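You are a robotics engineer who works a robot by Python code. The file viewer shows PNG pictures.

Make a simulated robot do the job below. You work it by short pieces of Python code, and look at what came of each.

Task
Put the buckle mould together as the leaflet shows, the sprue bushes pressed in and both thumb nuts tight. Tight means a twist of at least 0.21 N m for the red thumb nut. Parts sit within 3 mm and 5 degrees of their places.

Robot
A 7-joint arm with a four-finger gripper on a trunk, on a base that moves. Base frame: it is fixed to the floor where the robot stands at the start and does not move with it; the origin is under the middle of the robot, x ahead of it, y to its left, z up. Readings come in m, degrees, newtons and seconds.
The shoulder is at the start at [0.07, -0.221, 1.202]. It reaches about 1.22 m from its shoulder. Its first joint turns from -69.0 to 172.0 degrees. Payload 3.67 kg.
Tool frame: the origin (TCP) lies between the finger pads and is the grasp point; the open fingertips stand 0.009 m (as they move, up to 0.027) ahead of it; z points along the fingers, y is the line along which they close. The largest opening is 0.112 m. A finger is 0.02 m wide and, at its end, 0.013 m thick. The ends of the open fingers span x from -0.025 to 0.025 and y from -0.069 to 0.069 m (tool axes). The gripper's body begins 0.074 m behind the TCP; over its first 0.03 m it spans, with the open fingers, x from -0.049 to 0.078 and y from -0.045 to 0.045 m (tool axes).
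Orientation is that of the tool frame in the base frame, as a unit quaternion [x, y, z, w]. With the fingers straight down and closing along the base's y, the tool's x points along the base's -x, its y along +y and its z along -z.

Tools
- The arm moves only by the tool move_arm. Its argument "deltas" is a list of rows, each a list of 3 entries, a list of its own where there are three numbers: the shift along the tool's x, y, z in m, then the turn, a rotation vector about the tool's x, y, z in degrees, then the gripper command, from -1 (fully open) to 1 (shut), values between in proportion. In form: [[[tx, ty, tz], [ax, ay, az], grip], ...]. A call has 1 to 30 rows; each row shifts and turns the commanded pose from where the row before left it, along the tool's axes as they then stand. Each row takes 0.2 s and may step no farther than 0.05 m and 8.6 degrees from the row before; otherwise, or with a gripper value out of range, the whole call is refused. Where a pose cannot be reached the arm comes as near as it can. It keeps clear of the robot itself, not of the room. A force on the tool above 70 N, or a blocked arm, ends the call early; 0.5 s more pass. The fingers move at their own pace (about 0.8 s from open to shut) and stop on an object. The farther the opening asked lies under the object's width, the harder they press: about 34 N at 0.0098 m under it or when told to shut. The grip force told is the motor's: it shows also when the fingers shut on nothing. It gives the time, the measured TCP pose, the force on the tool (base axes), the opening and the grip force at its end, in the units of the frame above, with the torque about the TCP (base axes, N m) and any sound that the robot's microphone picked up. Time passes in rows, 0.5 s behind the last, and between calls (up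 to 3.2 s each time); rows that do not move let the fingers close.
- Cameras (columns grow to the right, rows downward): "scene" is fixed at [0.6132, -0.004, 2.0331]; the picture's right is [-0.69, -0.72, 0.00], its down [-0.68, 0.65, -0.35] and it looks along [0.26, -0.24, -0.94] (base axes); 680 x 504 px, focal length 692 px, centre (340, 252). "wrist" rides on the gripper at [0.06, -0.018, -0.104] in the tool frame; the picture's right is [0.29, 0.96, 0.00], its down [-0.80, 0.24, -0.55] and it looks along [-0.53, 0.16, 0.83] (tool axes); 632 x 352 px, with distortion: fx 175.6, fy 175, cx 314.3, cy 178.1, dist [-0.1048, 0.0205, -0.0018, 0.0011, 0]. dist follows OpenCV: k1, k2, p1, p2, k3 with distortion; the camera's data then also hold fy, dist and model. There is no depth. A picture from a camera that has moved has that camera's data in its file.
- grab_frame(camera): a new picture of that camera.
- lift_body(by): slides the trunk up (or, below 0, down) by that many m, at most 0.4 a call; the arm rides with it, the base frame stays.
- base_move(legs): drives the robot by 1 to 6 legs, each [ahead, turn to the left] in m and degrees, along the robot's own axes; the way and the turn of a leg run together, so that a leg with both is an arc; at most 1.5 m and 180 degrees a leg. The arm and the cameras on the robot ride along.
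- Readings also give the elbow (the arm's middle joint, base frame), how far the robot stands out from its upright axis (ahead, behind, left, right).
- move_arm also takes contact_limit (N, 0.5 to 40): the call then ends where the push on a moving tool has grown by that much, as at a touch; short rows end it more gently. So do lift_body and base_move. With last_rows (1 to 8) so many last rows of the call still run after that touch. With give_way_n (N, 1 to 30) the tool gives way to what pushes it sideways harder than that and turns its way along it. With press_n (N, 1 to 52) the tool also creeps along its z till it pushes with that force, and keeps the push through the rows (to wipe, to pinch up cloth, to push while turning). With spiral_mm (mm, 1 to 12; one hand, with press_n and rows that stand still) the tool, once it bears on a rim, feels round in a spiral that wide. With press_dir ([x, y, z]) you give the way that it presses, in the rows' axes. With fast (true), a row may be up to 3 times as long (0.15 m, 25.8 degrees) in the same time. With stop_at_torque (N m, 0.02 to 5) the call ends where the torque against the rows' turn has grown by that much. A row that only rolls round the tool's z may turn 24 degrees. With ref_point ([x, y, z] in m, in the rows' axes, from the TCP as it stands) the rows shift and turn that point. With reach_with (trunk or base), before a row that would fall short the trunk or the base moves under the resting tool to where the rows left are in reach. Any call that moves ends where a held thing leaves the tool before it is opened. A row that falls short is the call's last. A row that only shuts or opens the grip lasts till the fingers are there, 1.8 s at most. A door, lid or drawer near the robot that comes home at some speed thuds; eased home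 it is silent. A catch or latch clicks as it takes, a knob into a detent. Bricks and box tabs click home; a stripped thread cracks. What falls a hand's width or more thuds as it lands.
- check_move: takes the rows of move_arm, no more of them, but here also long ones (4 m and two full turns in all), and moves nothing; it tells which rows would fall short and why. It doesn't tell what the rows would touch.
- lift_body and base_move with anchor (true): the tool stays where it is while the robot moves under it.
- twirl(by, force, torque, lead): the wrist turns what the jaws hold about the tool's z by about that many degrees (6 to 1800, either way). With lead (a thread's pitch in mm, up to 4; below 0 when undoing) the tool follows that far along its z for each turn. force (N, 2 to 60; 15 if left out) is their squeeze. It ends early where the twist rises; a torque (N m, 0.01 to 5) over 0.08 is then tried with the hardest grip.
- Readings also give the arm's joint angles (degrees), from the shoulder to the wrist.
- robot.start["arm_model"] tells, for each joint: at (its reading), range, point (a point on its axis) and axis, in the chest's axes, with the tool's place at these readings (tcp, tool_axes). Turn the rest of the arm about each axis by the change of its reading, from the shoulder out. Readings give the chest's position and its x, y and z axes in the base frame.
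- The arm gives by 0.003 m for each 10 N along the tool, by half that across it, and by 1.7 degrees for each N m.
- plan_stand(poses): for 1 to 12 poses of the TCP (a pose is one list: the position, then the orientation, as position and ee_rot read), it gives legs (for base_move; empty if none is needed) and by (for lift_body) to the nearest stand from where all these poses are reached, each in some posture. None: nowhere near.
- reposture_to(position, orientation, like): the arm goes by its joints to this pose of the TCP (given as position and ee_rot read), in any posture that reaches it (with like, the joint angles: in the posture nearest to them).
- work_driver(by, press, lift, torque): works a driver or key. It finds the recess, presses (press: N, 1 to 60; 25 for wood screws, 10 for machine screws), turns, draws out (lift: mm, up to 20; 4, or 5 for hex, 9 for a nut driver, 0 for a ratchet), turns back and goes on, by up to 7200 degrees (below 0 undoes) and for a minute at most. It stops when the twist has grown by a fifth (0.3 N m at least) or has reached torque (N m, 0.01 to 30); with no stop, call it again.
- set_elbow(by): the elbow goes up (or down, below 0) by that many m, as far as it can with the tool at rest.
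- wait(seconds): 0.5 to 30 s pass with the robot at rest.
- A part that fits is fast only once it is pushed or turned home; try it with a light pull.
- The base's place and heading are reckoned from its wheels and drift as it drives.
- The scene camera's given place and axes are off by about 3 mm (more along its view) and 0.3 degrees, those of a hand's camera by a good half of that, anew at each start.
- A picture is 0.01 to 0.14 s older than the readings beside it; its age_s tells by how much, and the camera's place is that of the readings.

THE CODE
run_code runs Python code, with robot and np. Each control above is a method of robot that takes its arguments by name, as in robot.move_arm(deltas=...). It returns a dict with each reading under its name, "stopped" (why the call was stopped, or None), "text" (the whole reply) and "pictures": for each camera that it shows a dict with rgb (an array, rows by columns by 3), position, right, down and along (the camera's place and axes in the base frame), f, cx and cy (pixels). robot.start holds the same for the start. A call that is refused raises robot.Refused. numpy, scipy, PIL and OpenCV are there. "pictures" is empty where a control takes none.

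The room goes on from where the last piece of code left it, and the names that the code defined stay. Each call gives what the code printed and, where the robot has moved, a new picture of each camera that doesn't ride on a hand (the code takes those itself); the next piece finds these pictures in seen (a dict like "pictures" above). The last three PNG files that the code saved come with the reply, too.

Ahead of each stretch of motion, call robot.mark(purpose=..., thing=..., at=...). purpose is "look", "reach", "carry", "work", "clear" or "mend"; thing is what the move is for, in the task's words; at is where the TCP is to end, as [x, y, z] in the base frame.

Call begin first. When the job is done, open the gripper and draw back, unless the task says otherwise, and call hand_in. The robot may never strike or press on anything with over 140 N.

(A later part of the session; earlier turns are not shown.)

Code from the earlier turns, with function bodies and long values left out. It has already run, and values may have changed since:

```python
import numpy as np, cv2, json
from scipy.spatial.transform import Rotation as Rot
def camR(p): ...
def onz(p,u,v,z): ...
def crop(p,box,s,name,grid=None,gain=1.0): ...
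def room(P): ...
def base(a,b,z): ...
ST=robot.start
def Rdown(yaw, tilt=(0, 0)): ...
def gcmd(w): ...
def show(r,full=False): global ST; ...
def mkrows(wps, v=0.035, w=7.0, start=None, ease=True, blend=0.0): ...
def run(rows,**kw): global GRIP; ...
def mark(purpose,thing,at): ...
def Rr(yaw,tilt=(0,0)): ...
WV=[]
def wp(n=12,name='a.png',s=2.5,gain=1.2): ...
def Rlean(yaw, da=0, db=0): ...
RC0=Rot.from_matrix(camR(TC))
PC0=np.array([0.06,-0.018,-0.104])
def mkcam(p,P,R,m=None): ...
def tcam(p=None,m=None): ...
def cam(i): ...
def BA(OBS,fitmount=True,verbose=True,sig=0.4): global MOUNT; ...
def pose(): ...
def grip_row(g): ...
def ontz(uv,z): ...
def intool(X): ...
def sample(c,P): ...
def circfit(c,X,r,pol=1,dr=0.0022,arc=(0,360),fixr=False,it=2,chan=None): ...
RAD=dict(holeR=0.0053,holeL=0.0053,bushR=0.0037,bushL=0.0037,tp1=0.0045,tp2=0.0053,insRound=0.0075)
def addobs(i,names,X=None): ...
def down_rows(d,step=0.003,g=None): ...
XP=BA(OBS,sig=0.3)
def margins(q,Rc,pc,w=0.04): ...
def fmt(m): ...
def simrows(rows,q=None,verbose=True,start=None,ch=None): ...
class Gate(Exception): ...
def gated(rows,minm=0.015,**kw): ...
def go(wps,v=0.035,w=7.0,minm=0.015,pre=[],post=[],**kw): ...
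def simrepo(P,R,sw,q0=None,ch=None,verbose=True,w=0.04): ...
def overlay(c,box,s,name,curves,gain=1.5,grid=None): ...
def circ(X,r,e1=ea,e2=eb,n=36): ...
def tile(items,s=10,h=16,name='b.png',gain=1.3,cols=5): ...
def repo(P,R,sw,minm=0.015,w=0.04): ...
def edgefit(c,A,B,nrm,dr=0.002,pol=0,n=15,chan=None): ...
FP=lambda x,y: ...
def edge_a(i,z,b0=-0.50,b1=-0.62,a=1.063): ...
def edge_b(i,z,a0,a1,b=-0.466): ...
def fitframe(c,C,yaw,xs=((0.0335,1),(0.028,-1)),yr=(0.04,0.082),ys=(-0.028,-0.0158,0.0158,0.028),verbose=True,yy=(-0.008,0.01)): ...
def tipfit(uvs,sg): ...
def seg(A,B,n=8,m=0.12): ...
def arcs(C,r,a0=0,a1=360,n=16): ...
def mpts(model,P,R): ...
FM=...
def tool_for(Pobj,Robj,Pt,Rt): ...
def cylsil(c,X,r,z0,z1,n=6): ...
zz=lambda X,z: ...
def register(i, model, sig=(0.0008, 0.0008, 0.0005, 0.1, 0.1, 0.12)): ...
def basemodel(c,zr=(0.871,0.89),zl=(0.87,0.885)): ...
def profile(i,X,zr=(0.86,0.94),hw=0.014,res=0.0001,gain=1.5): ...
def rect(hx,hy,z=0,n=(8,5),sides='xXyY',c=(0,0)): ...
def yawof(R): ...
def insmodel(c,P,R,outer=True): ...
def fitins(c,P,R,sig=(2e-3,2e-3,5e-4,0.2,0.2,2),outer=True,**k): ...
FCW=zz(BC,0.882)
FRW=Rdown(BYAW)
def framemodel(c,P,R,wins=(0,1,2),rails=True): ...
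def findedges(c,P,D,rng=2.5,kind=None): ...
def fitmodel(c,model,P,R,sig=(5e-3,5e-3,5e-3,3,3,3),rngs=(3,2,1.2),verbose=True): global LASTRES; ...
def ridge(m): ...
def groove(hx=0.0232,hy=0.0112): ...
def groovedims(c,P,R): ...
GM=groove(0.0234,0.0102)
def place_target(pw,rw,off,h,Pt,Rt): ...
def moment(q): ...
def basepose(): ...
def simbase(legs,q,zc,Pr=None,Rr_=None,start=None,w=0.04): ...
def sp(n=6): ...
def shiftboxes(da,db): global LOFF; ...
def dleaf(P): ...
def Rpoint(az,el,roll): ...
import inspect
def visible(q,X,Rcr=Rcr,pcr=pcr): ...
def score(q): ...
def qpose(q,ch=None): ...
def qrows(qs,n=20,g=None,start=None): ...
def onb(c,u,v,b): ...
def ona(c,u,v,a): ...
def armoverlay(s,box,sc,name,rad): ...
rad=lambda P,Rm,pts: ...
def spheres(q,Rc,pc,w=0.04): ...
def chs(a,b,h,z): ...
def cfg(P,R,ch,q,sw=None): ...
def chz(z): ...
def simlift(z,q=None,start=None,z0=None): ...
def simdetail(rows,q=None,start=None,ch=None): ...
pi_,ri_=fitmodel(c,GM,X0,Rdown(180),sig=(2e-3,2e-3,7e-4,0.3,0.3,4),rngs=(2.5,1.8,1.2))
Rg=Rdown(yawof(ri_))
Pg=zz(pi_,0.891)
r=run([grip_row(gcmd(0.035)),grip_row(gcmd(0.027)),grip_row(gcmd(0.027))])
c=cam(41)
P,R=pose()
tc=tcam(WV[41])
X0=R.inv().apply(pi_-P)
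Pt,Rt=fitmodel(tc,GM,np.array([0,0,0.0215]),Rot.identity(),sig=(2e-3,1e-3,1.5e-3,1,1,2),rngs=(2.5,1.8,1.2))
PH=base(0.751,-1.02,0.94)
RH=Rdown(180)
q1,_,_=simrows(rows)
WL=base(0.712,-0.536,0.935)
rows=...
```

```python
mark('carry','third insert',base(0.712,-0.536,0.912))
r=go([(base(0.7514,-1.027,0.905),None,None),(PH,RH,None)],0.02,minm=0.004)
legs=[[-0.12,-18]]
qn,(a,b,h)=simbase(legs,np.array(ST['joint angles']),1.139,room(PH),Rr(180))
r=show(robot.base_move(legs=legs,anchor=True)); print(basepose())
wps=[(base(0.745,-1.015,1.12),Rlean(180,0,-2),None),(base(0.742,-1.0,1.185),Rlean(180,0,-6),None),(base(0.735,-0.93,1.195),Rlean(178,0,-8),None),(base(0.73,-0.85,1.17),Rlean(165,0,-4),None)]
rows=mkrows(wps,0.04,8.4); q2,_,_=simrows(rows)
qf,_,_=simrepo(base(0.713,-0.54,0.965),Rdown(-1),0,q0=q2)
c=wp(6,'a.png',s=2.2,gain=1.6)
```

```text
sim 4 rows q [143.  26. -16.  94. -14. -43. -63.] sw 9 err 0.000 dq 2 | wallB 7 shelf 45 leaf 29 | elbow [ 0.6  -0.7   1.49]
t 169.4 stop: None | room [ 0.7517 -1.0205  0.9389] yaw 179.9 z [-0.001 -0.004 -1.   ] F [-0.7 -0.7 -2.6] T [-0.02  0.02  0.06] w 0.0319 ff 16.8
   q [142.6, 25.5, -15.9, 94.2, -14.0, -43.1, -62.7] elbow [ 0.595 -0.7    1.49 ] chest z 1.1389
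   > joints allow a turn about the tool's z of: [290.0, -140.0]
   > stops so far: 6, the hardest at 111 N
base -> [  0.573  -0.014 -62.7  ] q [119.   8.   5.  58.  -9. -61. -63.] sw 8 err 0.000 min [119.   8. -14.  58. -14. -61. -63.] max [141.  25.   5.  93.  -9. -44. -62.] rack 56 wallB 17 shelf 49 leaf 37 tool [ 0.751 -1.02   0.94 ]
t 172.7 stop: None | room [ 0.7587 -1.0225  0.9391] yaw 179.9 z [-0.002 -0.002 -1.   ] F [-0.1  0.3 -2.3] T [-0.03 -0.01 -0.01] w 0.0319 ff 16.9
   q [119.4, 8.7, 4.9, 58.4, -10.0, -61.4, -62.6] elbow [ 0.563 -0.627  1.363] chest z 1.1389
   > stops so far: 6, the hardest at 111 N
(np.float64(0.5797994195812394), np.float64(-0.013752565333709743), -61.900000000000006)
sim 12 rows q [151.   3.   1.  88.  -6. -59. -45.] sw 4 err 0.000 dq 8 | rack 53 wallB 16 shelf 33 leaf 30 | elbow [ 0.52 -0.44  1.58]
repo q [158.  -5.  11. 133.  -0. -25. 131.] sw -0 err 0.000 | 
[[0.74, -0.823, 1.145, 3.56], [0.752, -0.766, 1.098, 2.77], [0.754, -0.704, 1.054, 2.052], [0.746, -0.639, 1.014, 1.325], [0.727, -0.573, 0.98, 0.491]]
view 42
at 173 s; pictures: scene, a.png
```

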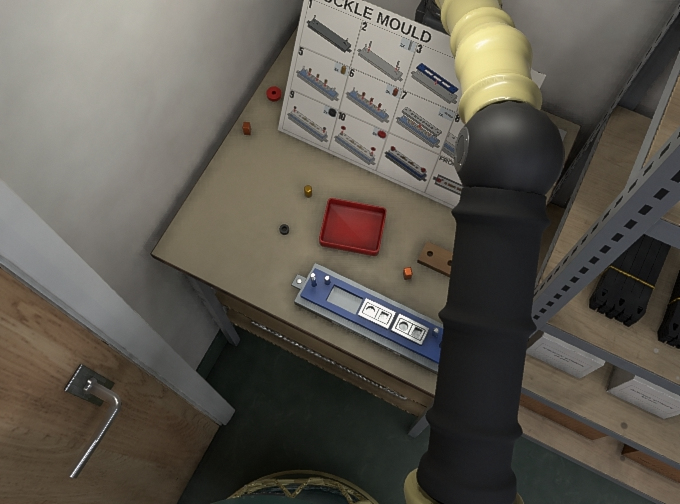

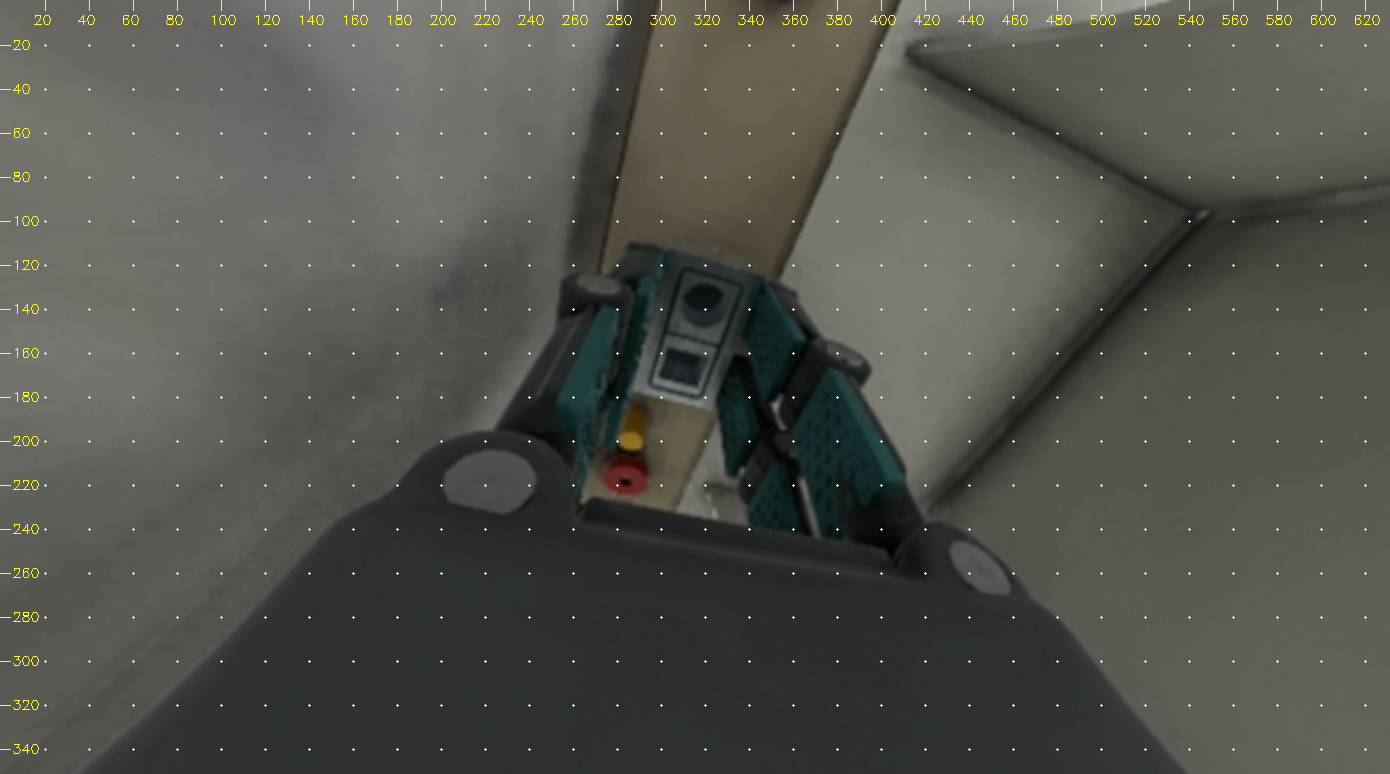

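```python
wps=[(base(0.752,-1.015,1.12),Rlean(180,0,-2),None),(base(0.748,-1.0,1.19),Rlean(180,0,-6),None),(base(0.74,-0.93,1.198),Rlean(178,0,-8),None),(base(0.73,-0.85,1.17),Rlean(168,0,-4),None)]
r=go(wps,0.04,8.4,minm=0.012)
r=repo(base(0.713,-0.538,0.955),Rdown(-1),0)
c=wp(12,'a.png',s=2.2,gain=1.2)
```

```text
sim 12 rows q [151.   4.   2.  88.  -7. -60. -48.] sw 4 err 0.000 dq 8 | rack 57 wallB 17 shelf 32 leaf 30 | elbow [ 0.51 -0.45  1.58]
t 176.2 stop: None | room [ 0.7296 -0.8489  1.1697] yaw 168.2 z [-0.004 -0.072 -0.997] F [-0.1  0.4 -2.4] T [ 0.   -0.02  0.  ] w 0.0319 ff 17.2
   q [151.5, 4.1, 2.0, 88.8, -7.7, -59.3, -47.1] elbow [ 0.513 -0.447  1.578] chest z 1.1388
   > joints allow a turn about the tool's z of: [90.0, -160.0]
   > stops so far: 6, the hardest at 111 N
repo q [157.  -5.  11. 133.   0. -24. 131.] sw -0 err 0.000 | 
[[0.741, -0.821, 1.144, 3.713], [0.754, -0.763, 1.094, 2.859], [0.757, -0.701, 1.048, 2.105], [0.747, -0.637, 1.006, 1.363], [0.727, -0.571, 0.97, 0.508]]
t 181.2 stop: None | room [ 0.7138 -0.5384  0.9553] yaw -0.9 z [ 0.002  0.002 -1.   ] F [-0.4  0.7 -2.8] T [-0.01  0.01  0.02] w 0.0319 ff 16.0
   q [157.3, -6.1, 10.4, 133.0, 4.1, -23.6, 126.9] elbow [ 0.578 -0.357  1.601] chest z 1.1394
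   > stops so far: 6, the hardest at 111 N
   swivel -2
view 43
at 181 s; pictures: scene, a.png
```

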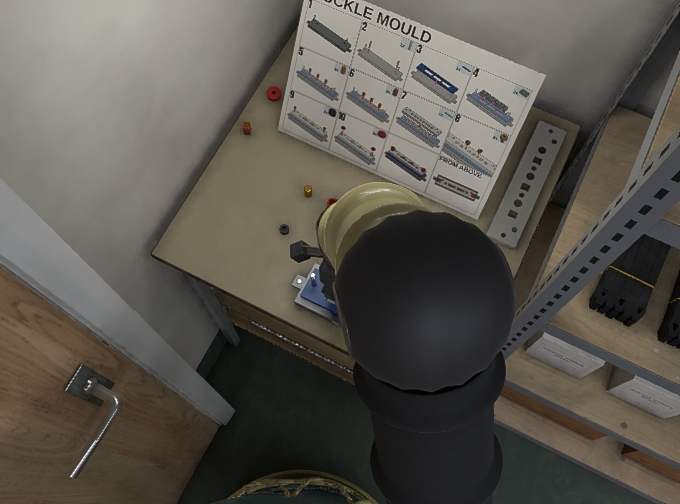

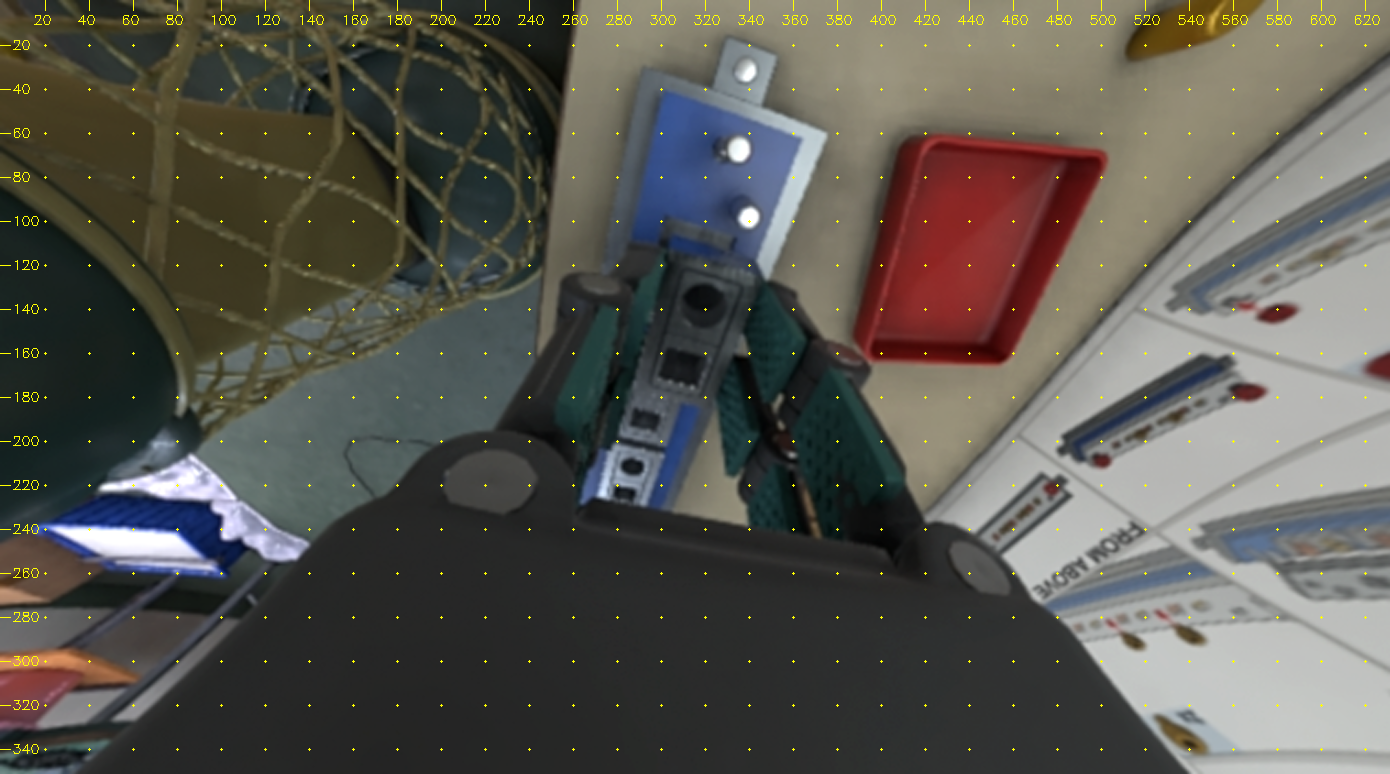

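```python
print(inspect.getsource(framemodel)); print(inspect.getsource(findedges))
print(room(FCW),yawof(FRW),FRW.as_matrix().round(3)); print(type(FM),len(FM), RAD)
for k in ['WIN','FW','FH','PITCH','WX','WY']: print(k,globals().get(k))
c=cam(43)
for n,uv,z in [('studL',(335,67),0.931),('pinL',(340,98.3),0.9058)]:
    X,r_,e=circfit(c,onz(c,*uv,z),0.0035 if n=='studL' else 0.004,pol=-1); print(n,room(X).round(4),r_,e)
crop(c,(260,10,400,240),5,'a.png',10,1.3)
```

```text
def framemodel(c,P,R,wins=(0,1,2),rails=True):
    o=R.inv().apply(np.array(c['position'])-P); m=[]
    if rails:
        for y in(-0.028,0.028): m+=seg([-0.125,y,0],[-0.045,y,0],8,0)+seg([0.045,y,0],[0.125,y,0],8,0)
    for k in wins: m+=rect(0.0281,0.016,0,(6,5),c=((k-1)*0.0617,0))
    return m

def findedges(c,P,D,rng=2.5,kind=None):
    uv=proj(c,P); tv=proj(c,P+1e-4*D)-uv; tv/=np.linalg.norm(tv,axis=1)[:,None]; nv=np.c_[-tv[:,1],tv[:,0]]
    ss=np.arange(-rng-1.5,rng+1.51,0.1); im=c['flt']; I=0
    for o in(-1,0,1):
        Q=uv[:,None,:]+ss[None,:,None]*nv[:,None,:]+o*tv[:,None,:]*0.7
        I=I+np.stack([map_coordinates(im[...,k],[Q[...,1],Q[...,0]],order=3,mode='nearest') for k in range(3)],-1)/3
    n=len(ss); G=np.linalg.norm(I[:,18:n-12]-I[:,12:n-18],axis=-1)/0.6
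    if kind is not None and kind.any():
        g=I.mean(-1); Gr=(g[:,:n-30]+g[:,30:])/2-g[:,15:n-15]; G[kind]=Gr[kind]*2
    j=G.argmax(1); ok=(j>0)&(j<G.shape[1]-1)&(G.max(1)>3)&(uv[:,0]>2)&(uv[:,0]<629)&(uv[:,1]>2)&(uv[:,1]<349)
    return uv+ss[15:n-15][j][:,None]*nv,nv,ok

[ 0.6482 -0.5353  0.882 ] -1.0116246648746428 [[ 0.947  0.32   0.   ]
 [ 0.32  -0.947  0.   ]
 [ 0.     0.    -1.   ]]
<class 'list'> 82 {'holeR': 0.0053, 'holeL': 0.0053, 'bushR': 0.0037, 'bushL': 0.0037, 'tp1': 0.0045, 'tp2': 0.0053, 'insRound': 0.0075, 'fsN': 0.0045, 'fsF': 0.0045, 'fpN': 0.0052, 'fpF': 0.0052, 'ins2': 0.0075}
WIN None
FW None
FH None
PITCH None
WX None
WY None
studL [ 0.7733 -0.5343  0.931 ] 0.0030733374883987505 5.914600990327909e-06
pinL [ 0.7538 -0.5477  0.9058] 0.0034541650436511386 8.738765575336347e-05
at 181 s; pictures: a.png
```

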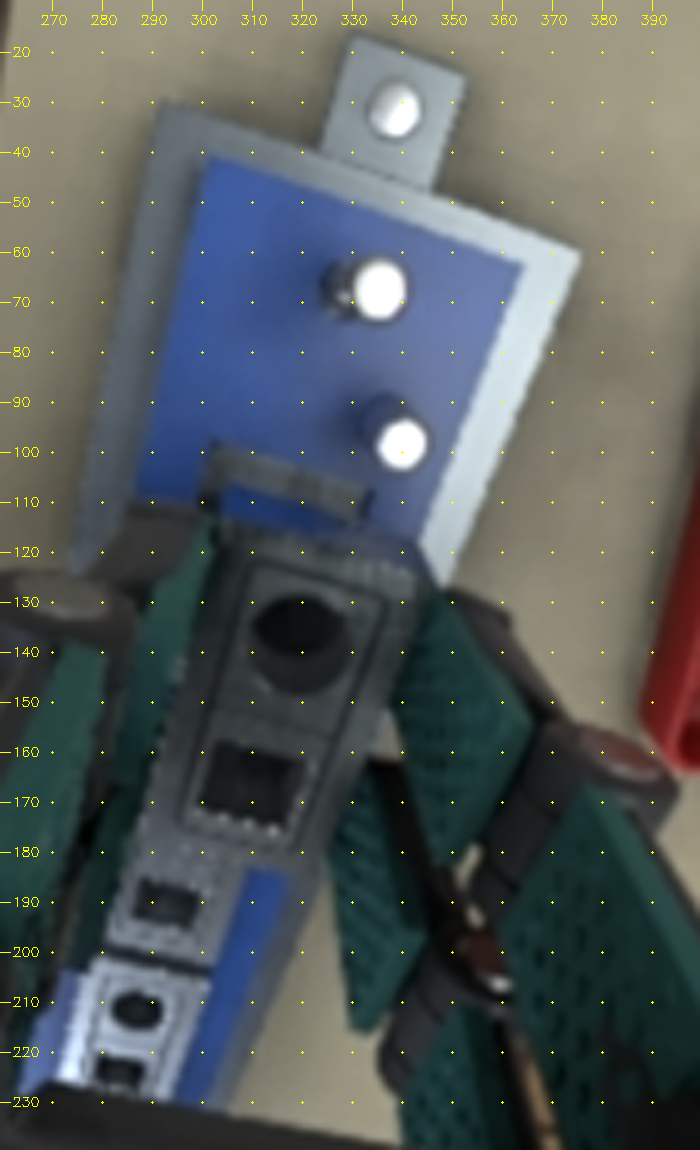

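```python
A=np.array([m[0] for m in FM]); print(A.min(0),A.max(0))
def infr(X): return FRW.inv().apply(np.array(X)-FCW)
LM={k:infr(XP[k]) for k in('studL','studR','pinTopL','pinTopR')}; print({k:v.round(4) for k,v in LM.items()})
HX=A[:,0].max()
m=seg([HX,-0.028,0],[HX,0.028,0],10)+seg([0.092,-0.028,0],[HX,-0.028,0],8)+seg([0.092,0.028,0],[HX,0.028,0],8)+seg([-0.085,0.028,0],[-0.005,0.028,0],8,0)+seg([0.0898,-0.016,0],[0.0898,0.016,0],6)+arcs(LM['studL'],0.00307,n=10)+arcs(LM['pinTopL'],0.00345,n=10)
pw,rw=fitmodel(c,m,FCW+base(0.0044,0.0029,0),FRW,sig=(2e-3,2e-3,8e-4,0.2,0.2,1.5),rngs=(2.5,1.8,1.2)); print(room(pw),yawof(rw)); print(LASTRES.round(1))
tc=tcam(WV[43]); Pt,Rt=fitmodel(tc,GM,Pt,Rt,sig=(1e-3,1e-3,5e-4,1,1,1),rngs=(1.8,1.2)); print(Pt,np.degrees(Rt.as_rotvec()))
win=rect(0.0281,0.016,0,(16,8),c=(0.0617,0))
overlay(c,(270,30,380,140),9,'a.png',[(c,mpts(m,pw,rw),(255,0,0)),(c,mpts(win,pw,rw),(0,255,0)),(tc,mpts(GM,Pt,Rt),(255,255,0))],gain=1.7)
```

```text
[-0.0895 -0.028   0.    ] [0.0828 0.028  0.    ]
{'studL': array([ 0.1208,  0.    , -0.0491]), 'studR': array([-0.1208,  0.    , -0.0489]), 'pinTopL': array([ 0.1013,  0.0132, -0.0238]), 'pinTopR': array([-0.1025,  0.0136, -0.0236])}
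fit d mm [-0.12 -0.25 -0.22] deg [ 0.3   0.01 -0.13] n 59 / 60 med px 0.19
[ 0.6525 -0.5321  0.8822] -0.8772700542586416
[-0.6 -0.4  nan -0.1  0.2  0.4  0.7 -0.2  0.7  0.7 -0.2 -0.1 -0.1 -0.1
 -0.  -0.1 -0.1 -0.1 -0.5 -0.6 -0.4 -0.3 -0.4 -0.3 -0.2 -0.2 -0.1  0.1
  0.1 -0.   0.2 -0.1 -0.1 -0.1 -0.3 -0.4  0.  -1.   0.1 -0.1 -0.2  0.1
  0.1  0.1  0.1 -0.1 -0.  -0.2  0.  -0.2  0.3  0.6  0.9  0.5  0.3 -0.4
 -0.6 -0.5 -0.9 -0.5]
fit d mm [-0.01 -0.02  0.  ] deg [-0.06  0.02  0.05] n 31 / 31 med px 0.02
[-0.001  -0.0001  0.0213] [-0.1366  0.0999  0.288 ]
at 181 s; pictures: a.png
```

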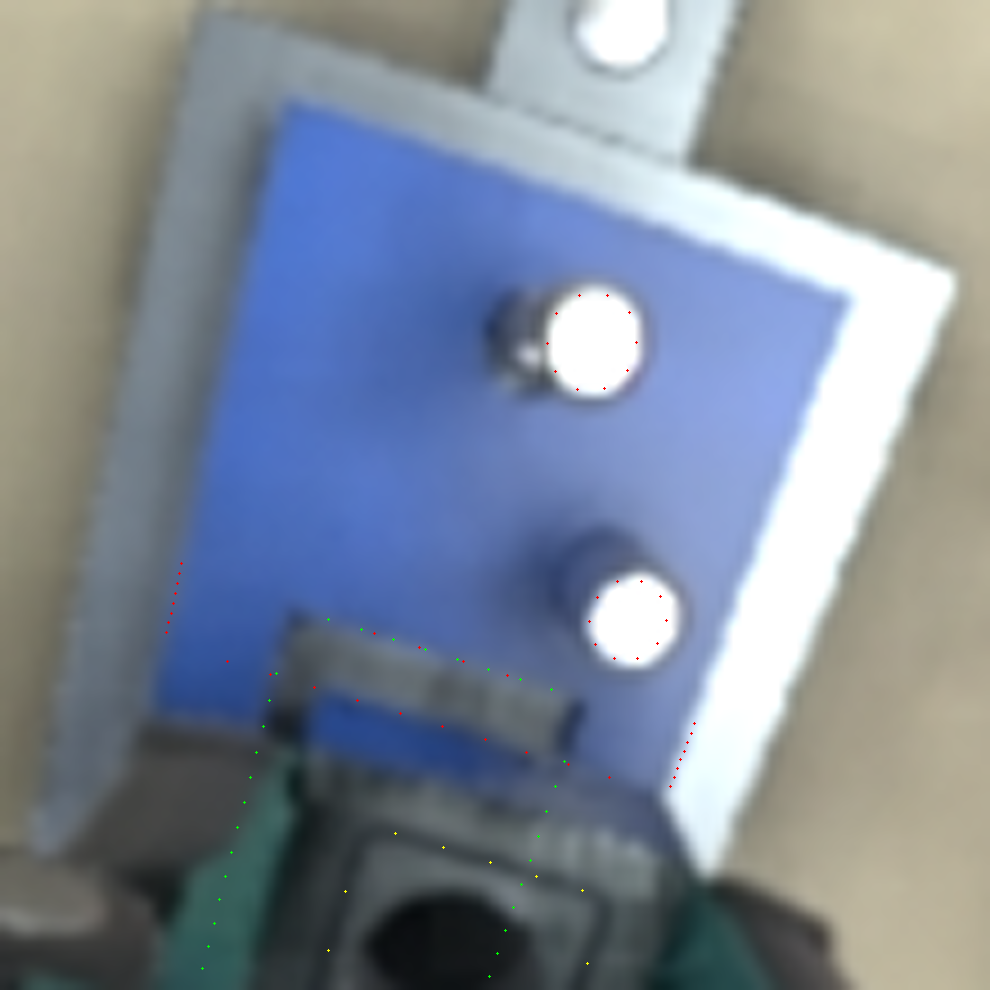

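```python
for uv in[(301.3,40.7),(364.3,62.5),(302,97.5),(334.3,107.7)]: print(uv,(rw.inv().apply(onz(c,*uv,0.882)-pw)*1e3).round(1))
HX=0.1348
def mouldL():
    return seg([HX,-0.028,0],[HX,0.028,0],10)+seg([0.085,-0.028,0],[HX,-0.028,0],8)+seg([0.085,0.028,0],[HX,0.028,0],8)+seg([-0.085,0.028,0],[-0.005,0.028,0],8,0)+seg([0.0901,-0.016,0],[0.0901,0.016,0],6)+arcs(LM['studL'],0.00307,n=10)+arcs(LM['pinTopL'],0.00345,n=10)
m=mouldL(); pw,rw=fitmodel(c,m,pw,Rdown(yawof(rw)),sig=(2e-3,2e-3,8e-4,0.2,0.2,1.5),rngs=(2.5,1.8,1.2)); print(room(pw),yawof(rw)); print(LASTRES.round(1))
for n,uv,z in [('studL',(335,67),0.931),('pinL',(340,98.3),0.9058)]:
    X,r_,e=circfit(c,onz(c,*uv,z),0.0033,pol=-1); print(n,(rw.inv().apply(X-pw)*1e3).round(1))
```

```text
(301.3, 40.7) [132.7 -28.1   0.4]
(364.3, 62.5) [133.2  27.6   0.1]
(302, 97.5) [ 89.4 -16.    0.3]
(334.3, 107.7) [89.3 15.9  0.2]
fit d mm [-0.12 -0.04 -0.34] deg [ 0.35 -0.07 -0.03] n 50 / 60 med px 0.19
[ 0.6524 -0.5321  0.8826] -0.8423725117199242
[ nan  nan  nan  nan  nan  nan  nan  nan  nan  nan  0.1 -0.1  0.2  0.2
  0.2  0.1 -0.   0.2  0.5  0.3  0.3  0.3  0.3  0.3  0.3  0.2 -0.1  0.1
  0.1  0.   0.2 -0.1 -0.1 -0.1 -0.4 -0.5 -0.1 -1.1  0.  -0.3 -0.   0.2
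  0.2  0.1  0.  -0.2 -0.1 -0.3 -0.  -0.2  0.4  0.8  1.   0.5  0.2 -0.6
 -0.7 -0.6 -0.9 -0.4]
studL [120.8   0.2 -48.6]
pinL [101.6  14.  -23.5]
at 181 s; pictures: none, as the robot has not moved
```

```python
HX=0.133
def mouldL():
    return seg([HX,-0.028,0],[HX,0.028,0],10)+seg([0.092,-0.028,0],[HX,-0.028,0],8)+seg([0.092,0.028,0],[HX,0.028,0],8)+seg([-0.085,0.028,0],[-0.005,0.028,0],8,0)+arcs(LM['studL'],0.00307,n=10)+arcs(LM['pinTopL'],0.00345,n=10)
LM['pinTopL']=np.array([0.1016,0.0138,-0.0237])
pw,rw=fitmodel(c,mouldL()+seg([0.0899,-0.016,0],[0.0899,0.016,0],6),pw,Rdown(yawof(rw)),sig=(2e-3,2e-3,8e-4,0.2,0.2,1.5),rngs=(1.8,1.2)); print(room(pw),yawof(rw))
Pp,Rp=place_target(pw,rw,(0.0618,0),0.9075,Pt,Rt); print(room(Pp),yawof(Rp))
r=go([(Pp,Rp,None)],0.012,5)
c=wp(12,None); tc=tcam(WV[-1])
pw,rw=fitmodel(c,mouldL(),pw,Rdown(yawof(rw)),sig=(1.5e-3,1.5e-3,8e-4,0.2,0.2,0.5),rngs=(2,1.2)); print(room(pw),yawof(rw)); print(LASTRES.round(1))
Pt,Rt=fitmodel(tc,GM,Pt,Rt,sig=(1e-3,1e-3,5e-4,1,1,1),rngs=(1.8,1.2))
Pp,Rp=place_target(pw,rw,(0.0618,0),0.9075,Pt,Rt); P,R=pose(); print('err mm',room(Pp-P)*1e3,np.degrees((R.inv()*Rp).as_rotvec()))
overlay(c,(260,10,400,200),5,'a.png',[(c,mpts(mouldL(),pw,rw),(255,0,0)),(c,mpts(win,pw,rw),(0,255,0)),(tc,mpts(GM,Pt,Rt),(255,255,0))],gain=1.7)
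```

```text
fit d mm [ 0.11 -0.01 -0.1 ] deg [0.32 0.03 0.  ] n 60 / 60 med px 0.10
[ 0.6525 -0.5321  0.8827] -0.8467601262197529
[ 0.7154 -0.5331  0.9288] -0.5586745479505535
sim 4 rows q [154.  -7.  11. 133.   4. -20. 127.] sw -1 err 0.000 dq 1 |  | elbow [ 0.6  -0.37  1.59]
t 182.3 stop: None | room [ 0.7131 -0.5336  0.9295] yaw -0.9 z [ 0.001  0.004 -1.   ] F [-0.1 -0.4 -2.7] T [0.02 0.05 0.  ] w 0.0319 ff 17.6
   q [154.5, -6.9, 10.6, 133.6, 4.8, -20.2, 126.7] elbow [ 0.593 -0.374  1.587] chest z 1.1394
   > joints allow a turn about the tool's z of: [50.0, -360.0]
   > stops so far: 6, the hardest at 111 N
view 44
fit d mm [-1.03 -1.16 -0.92] deg [ 0.05  0.09 -0.23] n 24 / 54 med px 0.10
[ 0.6515 -0.5309  0.8836] -0.6122634783301915
[ nan  nan  nan  0.8 -0.1 -0.1  nan  nan  nan  nan  0.3  0.3  0.1  0.3
  nan  nan  nan  nan -0.1 -0.1  0.1 -0.1 -0.1 -0.1 -0.1  0.   nan  nan
  0.8 -0.1 -0.   0.1 -0.1 -0.3  nan  nan  0.5  nan  nan  nan  nan  nan
  nan  nan  nan  nan -0.2  nan  nan  nan  nan  nan -0.2  nan]
fit d mm [ 0.01 -0.   -0.03] deg [ 0.01 -0.08 -0.05] n 31 / 31 med px 0.02
err mm [ 0.9059  1.0004 -0.7677] [-0.0834 -0.0922 -0.5482]
at 182 s; pictures: scene, a.png
```

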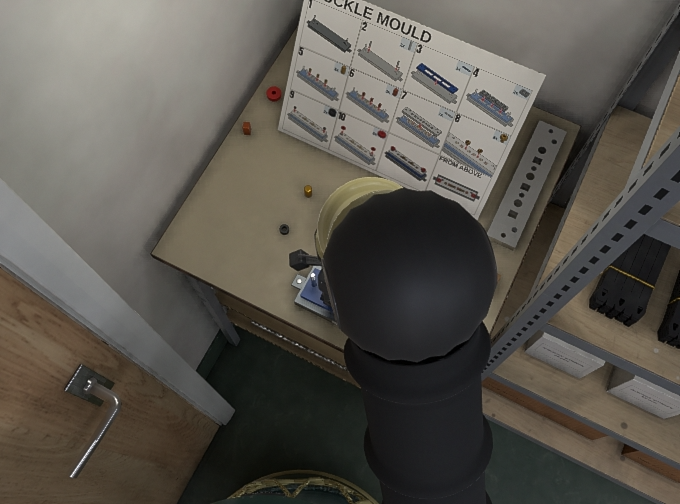

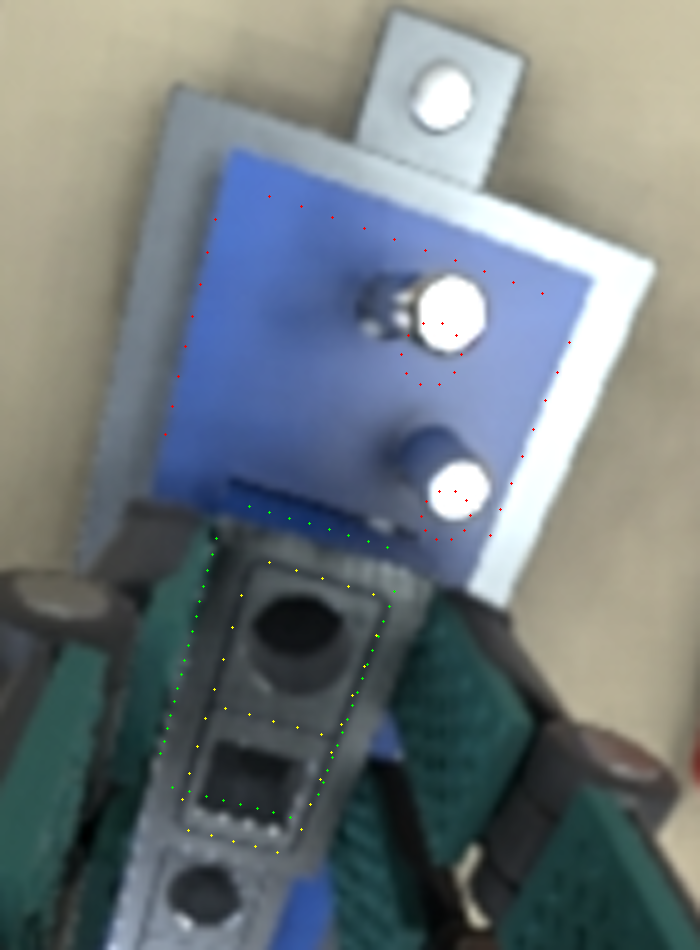

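```python
for i in (43,44):
    p=WV[i]; Ra=Rot.from_quat(p['st']['ee_rot']); Pa=np.array(p['st']['position']); Rb=Rot.from_matrix(camR(p))*RC0.inv(); Pb=np.array(p['position'])-Rb.apply(PC0)
    print(room(Pa),room(Pb),np.degrees((Ra.inv()*Rb).as_rotvec()),p['st']['robot x, y, heading'],p['st']['chest position'],p['age_s'] if 'age_s' in p else None)
Xs,r_,e=circfit(c,onz(c,349.7,72.3,0.931),0.0033,pol=-1); print(room(Xs),r_)
Xp,r_,e=circfit(c,onz(c,351.2,107.5,0.9058),0.0033,pol=-1); print(room(Xp),r_)
pw0=zz(Xs-rw.apply(LM['studL']),0.882)
pw,rw=fitmodel(c,mouldL(),pw0,Rdown(-0.85),sig=(2e-3,2e-3,1e-3,0.3,0.3,0.7),rngs=(3,2,1.2)); print(room(pw),yawof(rw)); print(LASTRES.round(1))
Pp,Rp=place_target(pw,rw,(0.0618,0),0.9075,Pt,Rt); P,R=pose(); print('err mm',room(Pp-P)*1e3,np.degrees((R.inv()*Rp).as_rotvec()))
overlay(c,(260,10,400,200),5,'a.png',[(c,mpts(mouldL(),pw,rw),(255,0,0)),(c,mpts(win,pw,rw),(0,255,0)),(tc,mpts(GM,Pt,Rt),(255,255,0))],gain=1.7)
```

```text
[ 0.7138 -0.5384  0.9553] [ 0.7148 -0.5372  0.954 ] [ 0.0661 -0.1514 -0.071 ] [0.5506, 0.1824, -42.2] [0.5499, 0.1795, 1.1394] 0.038
[ 0.7131 -0.5336  0.9295] [ 0.7138 -0.5318  0.9296] [-0.0245  0.0616 -0.0384] [0.5506, 0.1824, -42.2] [0.5499, 0.1796, 1.1394] 0.028
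[ 0.7763 -0.5331  0.931 ] 0.0031968397370411646
[ 0.7563 -0.5467  0.9058] 0.003632164921694037
fit d mm [ 0.14 -0.78 -2.05] deg [ 0.52  0.39 -0.34] n 52 / 54 med px 0.11
[ 0.6558 -0.531   0.8841] -0.513927452085045
[-0.  -0.2  0.1  0.2 -0.   0.1  0.2 -0.   0.1  0.2  0.   0.1  0.   0.
  0.   0.1  0.1  0.1  0.2  0.2  0.1  0.2  0.1  0.   0.   0.1  nan  nan
 -0.8  0.1  0.   0.1 -0.1 -0.1  0.   0.2  0.1  0.2 -0.  -0.1 -0.  -0.3
  0.1 -0.1 -0.5 -0.1  0.4  0.5  0.4  0.6  0.8  0.4 -0.6 -0.7]
err mm [ 5.1775  0.9996 -0.7677] [-0.0834 -0.0925 -0.6466]
at 182 s; pictures: a.png
```

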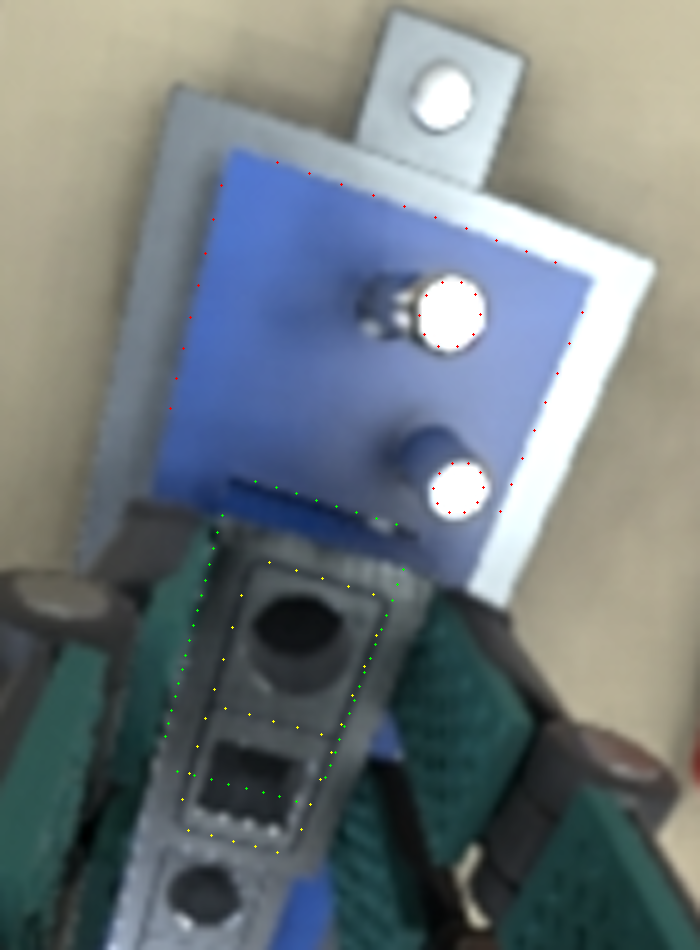

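```python
_wp=wp
def wp(n=12,name='a.png',s=2.2,gain=1.2):
    _wp(n,name,s,gain); return cam(len(WV)-1)
c=cam(44)
pw,rw=fitmodel(c,mouldL(),base(0.6523,-0.5315,0.882),Rdown(-0.85),sig=(2e-3,2e-3,1e-3,0.3,0.3,0.7),rngs=(3,2,1.2)); print(room(pw),yawof(rw))
Pp,Rp=place_target(pw,rw,(0.0618,0),0.9075,Pt,Rt); P,R=pose(); print('err mm',room(Pp-P)*1e3,np.degrees((R.inv()*Rp).as_rotvec()))
ib=[(a+[0,0,0.022],d) for a,d in rect(0.028,0.016,sides='X')]
overlay(c,(290,90,360,135),16,'a.png',[(c,mpts(win,pw,rw),(0,255,0)),(tc,mpts(rect(0.028,0.016),Pt,Rt),(255,255,0)),(tc,mpts(ib,Pt,Rt),(255,0,0))],gain=2)
```

```text
fit d mm [-1.15  0.86 -0.59] deg [ 0.48  0.13 -0.23] n 52 / 54 med px 0.11
[ 0.6511 -0.5323  0.8826] -0.6190815917265184
err mm [ 0.5455 -0.4673 -0.7677] [-0.0834 -0.0922 -0.5414]
at 182 s; pictures: a.png
```

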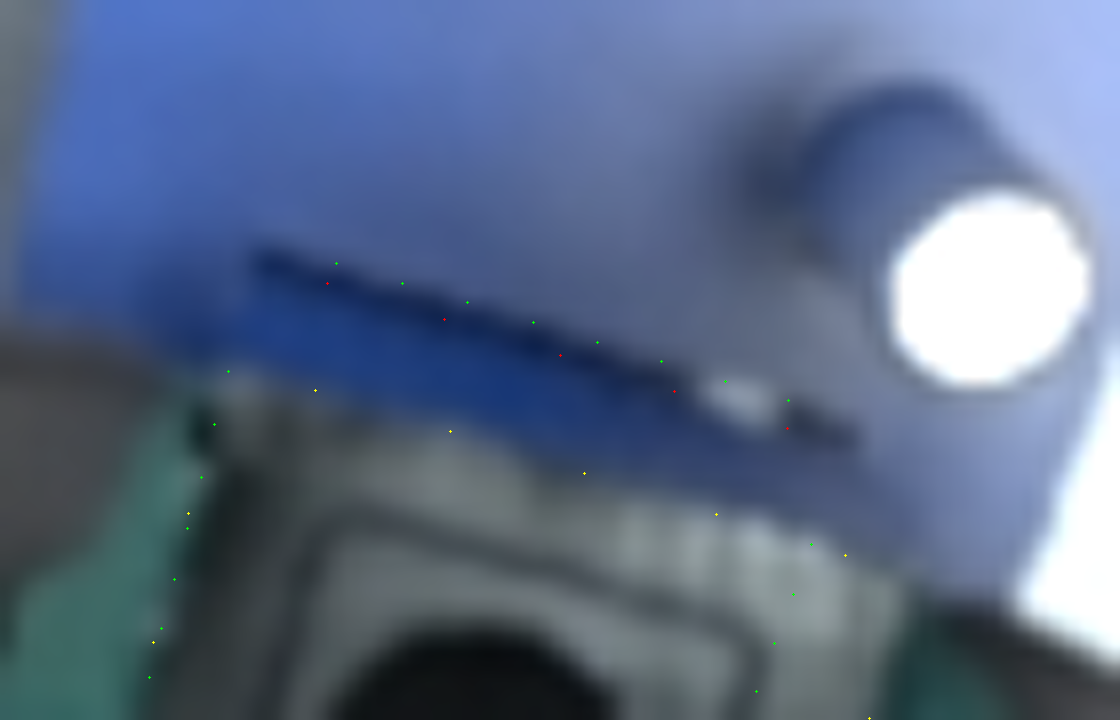

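```python
mark('carry','third insert',zz(Pp,0.911))
Rp2=Rdown(yawof(R)+0.4)
rows=mkrows([(zz(Pp,0.9272),Rp2,None)],0.003,ease=False)+down_rows(0.019,0.003)
r=gated(rows,contact_limit=10)
c=wp(8,'a.png')
```

```text
sim 8 rows q [152.  -7.  10. 134.   5. -17. 126.] sw -1 err 0.000 dq 0 |  | elbow [ 0.61 -0.39  1.58]
t 184.7 stop: stopped in row 8: the force on the tool changed by as much as was asked; the commanded pose now lies on the row's line, as far along as the tool got | room [ 0.7146 -0.534   0.9112] yaw -0.4 z [-0.006 -0.001 -1.   ] F [ 0.2 -0.5 -1.9] T [ 0.02 -0.02 -0.01] w 0.0319 ff 17.4
   q [152.4, -7.7, 10.4, 133.4, 5.0, -18.3, 126.1] elbow [ 0.609 -0.386  1.578] chest z 1.1393
   > joints allow a turn about the tool's z of: [40.0, -360.0]
   > stops so far: 6, the hardest at 111 N
   > stopped in row 8: the force on the tool changed by as much as was asked; the commanded pose now lies on the row's line, as far along as the tool got
view 45
at 185 s; pictures: scene, a.png
```

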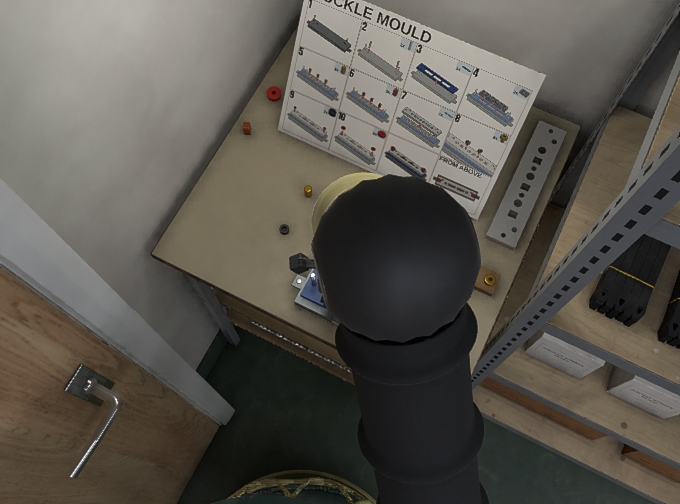

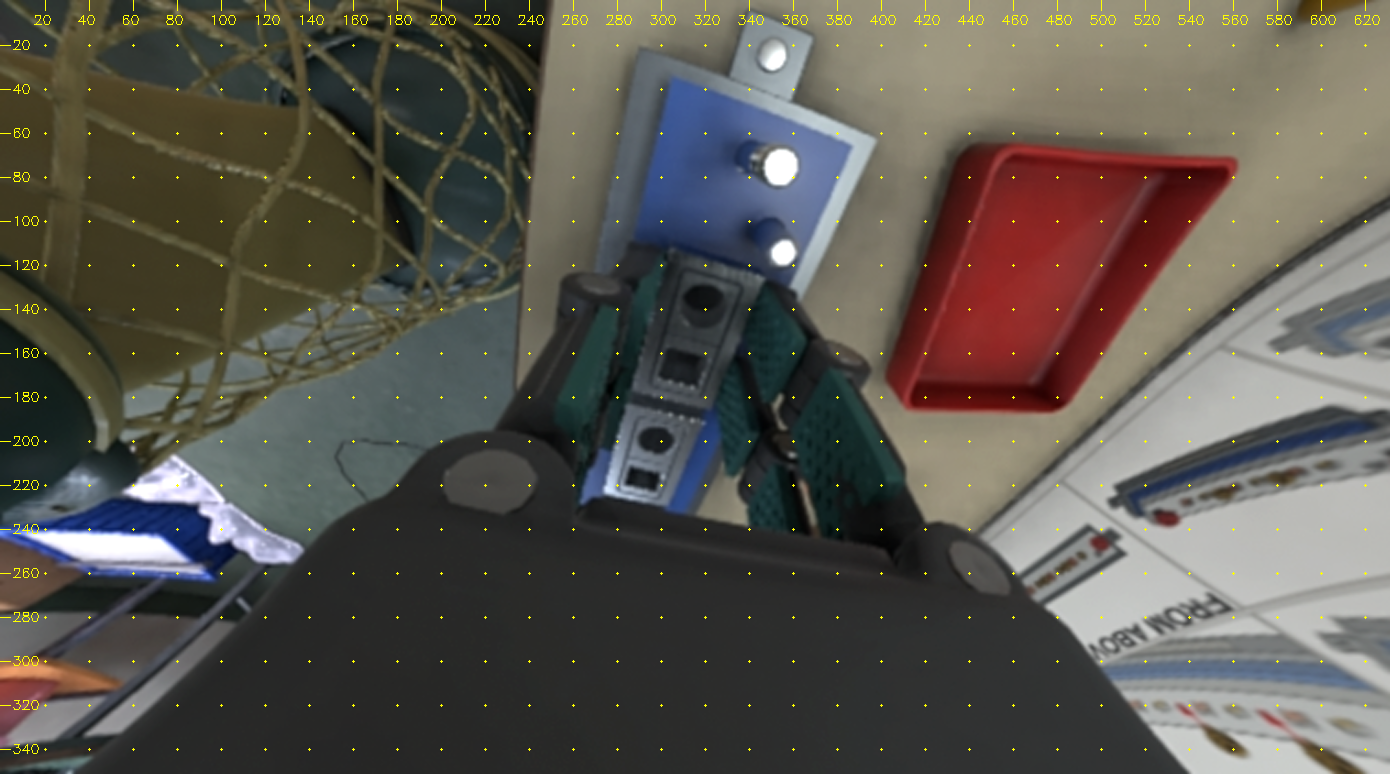

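```python
mark('clear','third insert',zz(pose()[0],0.95))
P,R=pose()
r=gated([grip_row(gcmd(0.042))]+mkrows([(zz(P,0.955),None,gcmd(0.042))],0.02))
c=wp(10,'a.png')
PH=base(0.832,-1.021,0.935)
wps=[(base(0.73,-0.62,1.03),Rdown(0),gcmd(0.032)),(base(0.76,-0.85,1.17),Rlean(0,0,-4),None),(base(0.775,-0.93,1.183),Rlean(0,0,-8),None),(base(0.785,-1.0,1.168),Rlean(0,0,-6),None),(base(0.80,-1.016,1.10),Rlean(0,0,-2),None),(PH,Rdown(-1),None)]
rows=mkrows(wps,0.04,8); q2=simdetail(rows)
qn,(a,b,h)=simbase([[0.12,18]],q2,1.139,room(PH),Rr(-1))
q,e,m=cfg(base(0.835,-1.031,0.89),Rlean(-1),chs(a,b,h,1.139),qn); print('  bottom',q.round(),fmt(m),moment(q))
```

```text
sim 5 rows q [158.  -7.  11. 133.   5. -24. 126.] sw -2 err 0.000 dq 2 |  | elbow [ 0.58 -0.35  1.6 ]
t 186.6 stop: None | room [ 0.7151 -0.5343  0.9546] yaw -0.4 z [-0.006 -0.001 -1.   ] F [-1.1  0.2  0.4] T [0.   0.   0.02] w 0.0421 ff 0.1
   q [157.7, -7.3, 10.7, 133.2, 5.6, -23.8, 125.6] elbow [ 0.584 -0.353  1.603] chest z 1.1394
   > joints allow a turn about the tool's z of: [40.0, -360.0]
   > stops so far: 6, the hardest at 111 N
view 46
[ 0.718 -0.549  0.968] [158.  -7.  10. 131.   5. -26. 125.] sw -2 wr [ 0.72 -0.55  1.19] el [ 0.58 -0.35  1.6 ] 
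[ 0.723 -0.578  0.994] [159.  -6.   8. 128.   4. -31. 124.] sw -2 wr [ 0.72 -0.58  1.22] el [ 0.57 -0.35  1.61] 
[ 0.728 -0.608  1.019] [159.  -5.   7. 124.   3. -35. 123.] sw -2 wr [ 0.73 -0.61  1.24] el [ 0.56 -0.35  1.61] 
[ 0.732 -0.639  1.042] [159.  -4.   6. 119.   2. -39. 123.] sw -2 wr [ 0.73 -0.64  1.26] el [ 0.55 -0.36  1.61] 
[ 0.737 -0.672  1.062] [158.  -3.   4. 115.   2. -43. 122.] sw -2 wr [ 0.74 -0.67  1.28] el [ 0.55 -0.37  1.61] 
[ 0.741 -0.705  1.082] [157.  -3.   3. 110.   1. -46. 121.] sw -1 wr [ 0.74 -0.7   1.3 ] el [ 0.55 -0.38  1.6 ] 
[ 0.745 -0.739  1.102] [156.  -2.   2. 105.   0. -49. 121.] sw -1 wr [ 0.75 -0.73  1.32] el [ 0.55 -0.39  1.6 ] 
[ 0.75  -0.772  1.122] [154.  -2.   1. 100.  -0. -52. 120.] sw -1 wr [ 0.75 -0.76  1.34] el [ 0.55 -0.4   1.59] 
[ 0.754 -0.805  1.143] [153.  -1.   1.  94.  -1. -56. 119.] sw -1 wr [ 0.75 -0.79  1.36] el [ 0.55 -0.42  1.58] 
[ 0.758 -0.838  1.163] [151.  -1.  -0.  88.  -1. -59. 119.] sw -1 wr [ 0.76 -0.82  1.38] el [ 0.55 -0.43  1.57] 
[ 0.765 -0.874  1.174] [148.  -0.  -1.  83.  -2. -61. 118.] sw -1 wr [ 0.76 -0.85  1.39] el [ 0.56 -0.45  1.56] shelf 51 leaf 49
[ 0.772 -0.912  1.18 ] [145.  -0.  -1.  76.  -3. -62. 118.] sw -1 wr [ 0.77 -0.88  1.4 ] el [ 0.57 -0.47  1.54] shelf 46 leaf 39
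[ 0.778 -0.95   1.179] [141.   1.  -2.  69.  -3. -65. 117.] sw -1 wr [ 0.78 -0.92  1.4 ] el [ 0.57 -0.5   1.52] shelf 48 leaf 33
[ 0.783 -0.988  1.171] [135.   2.  -2.  61.  -3. -69. 116.] sw 0 wr [ 0.78 -0.96  1.39] el [ 0.58 -0.54  1.48] wallB 60 leaf 35
[ 0.791 -1.006  1.143] [131.   2.  -1.  56.  -3. -71. 116.] sw 1 wr [ 0.79 -0.99  1.36] el [ 0.59 -0.56  1.45] wallB 41 leaf 36
[ 0.799 -1.015  1.105] [127.   3.  -1.  53.  -2. -72. 116.] sw 1 wr [ 0.8  -1.01  1.33] el [ 0.6  -0.58  1.42] wallB 30 leaf 32
[ 0.806 -1.017  1.067] [124.   2.  -1.  52.  -2. -70. 116.] sw 1 wr [ 0.81 -1.01  1.29] el [ 0.6  -0.59  1.4 ] wallB 26 leaf 41
[ 0.814 -1.018  1.029] [122.   2.  -0.  52.  -1. -69. 117.] sw 1 wr [ 0.81 -1.01  1.25] el [ 0.61 -0.6   1.38] wallB 24 leaf 29
[ 0.821 -1.019  0.991] [119.   2.  -0.  52.  -1. -67. 117.] sw 1 wr [ 0.82 -1.02  1.21] el [ 0.62 -0.61  1.36] wallB 22 leaf 27
[ 0.829 -1.02   0.952] [116.   2.   0.  50.  -1. -66. 118.] sw 1 wr [ 0.83 -1.02  1.17] el [ 0.63 -0.61  1.34] wallB 20 leaf 37
[ 0.832 -1.021  0.935] [115.   1.   0.  50.  -1. -65. 118.] sw 1 wr [ 0.83 -1.02  1.16] el [ 0.63 -0.62  1.33] wallB 19 leaf 29
base -> [  0.652  -0.109 -43.9  ] q [137.  19. -16.  90.  -4. -44. 116.] sw 3 err 0.000 min [116.   3. -16.  53.  -4. -64. 116.] max [137.  19.  -0.  90.  -1. -44. 118.] wallB 19 shelf 57 leaf 31 tool [ 0.832 -1.021  0.935]
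  bottom [133.  20. -15.  88.  -4. -42. 115.] wallB 9 leaf 23 [ 4.9536 -4.2008]
at 187 s; pictures: scene, a.png
```

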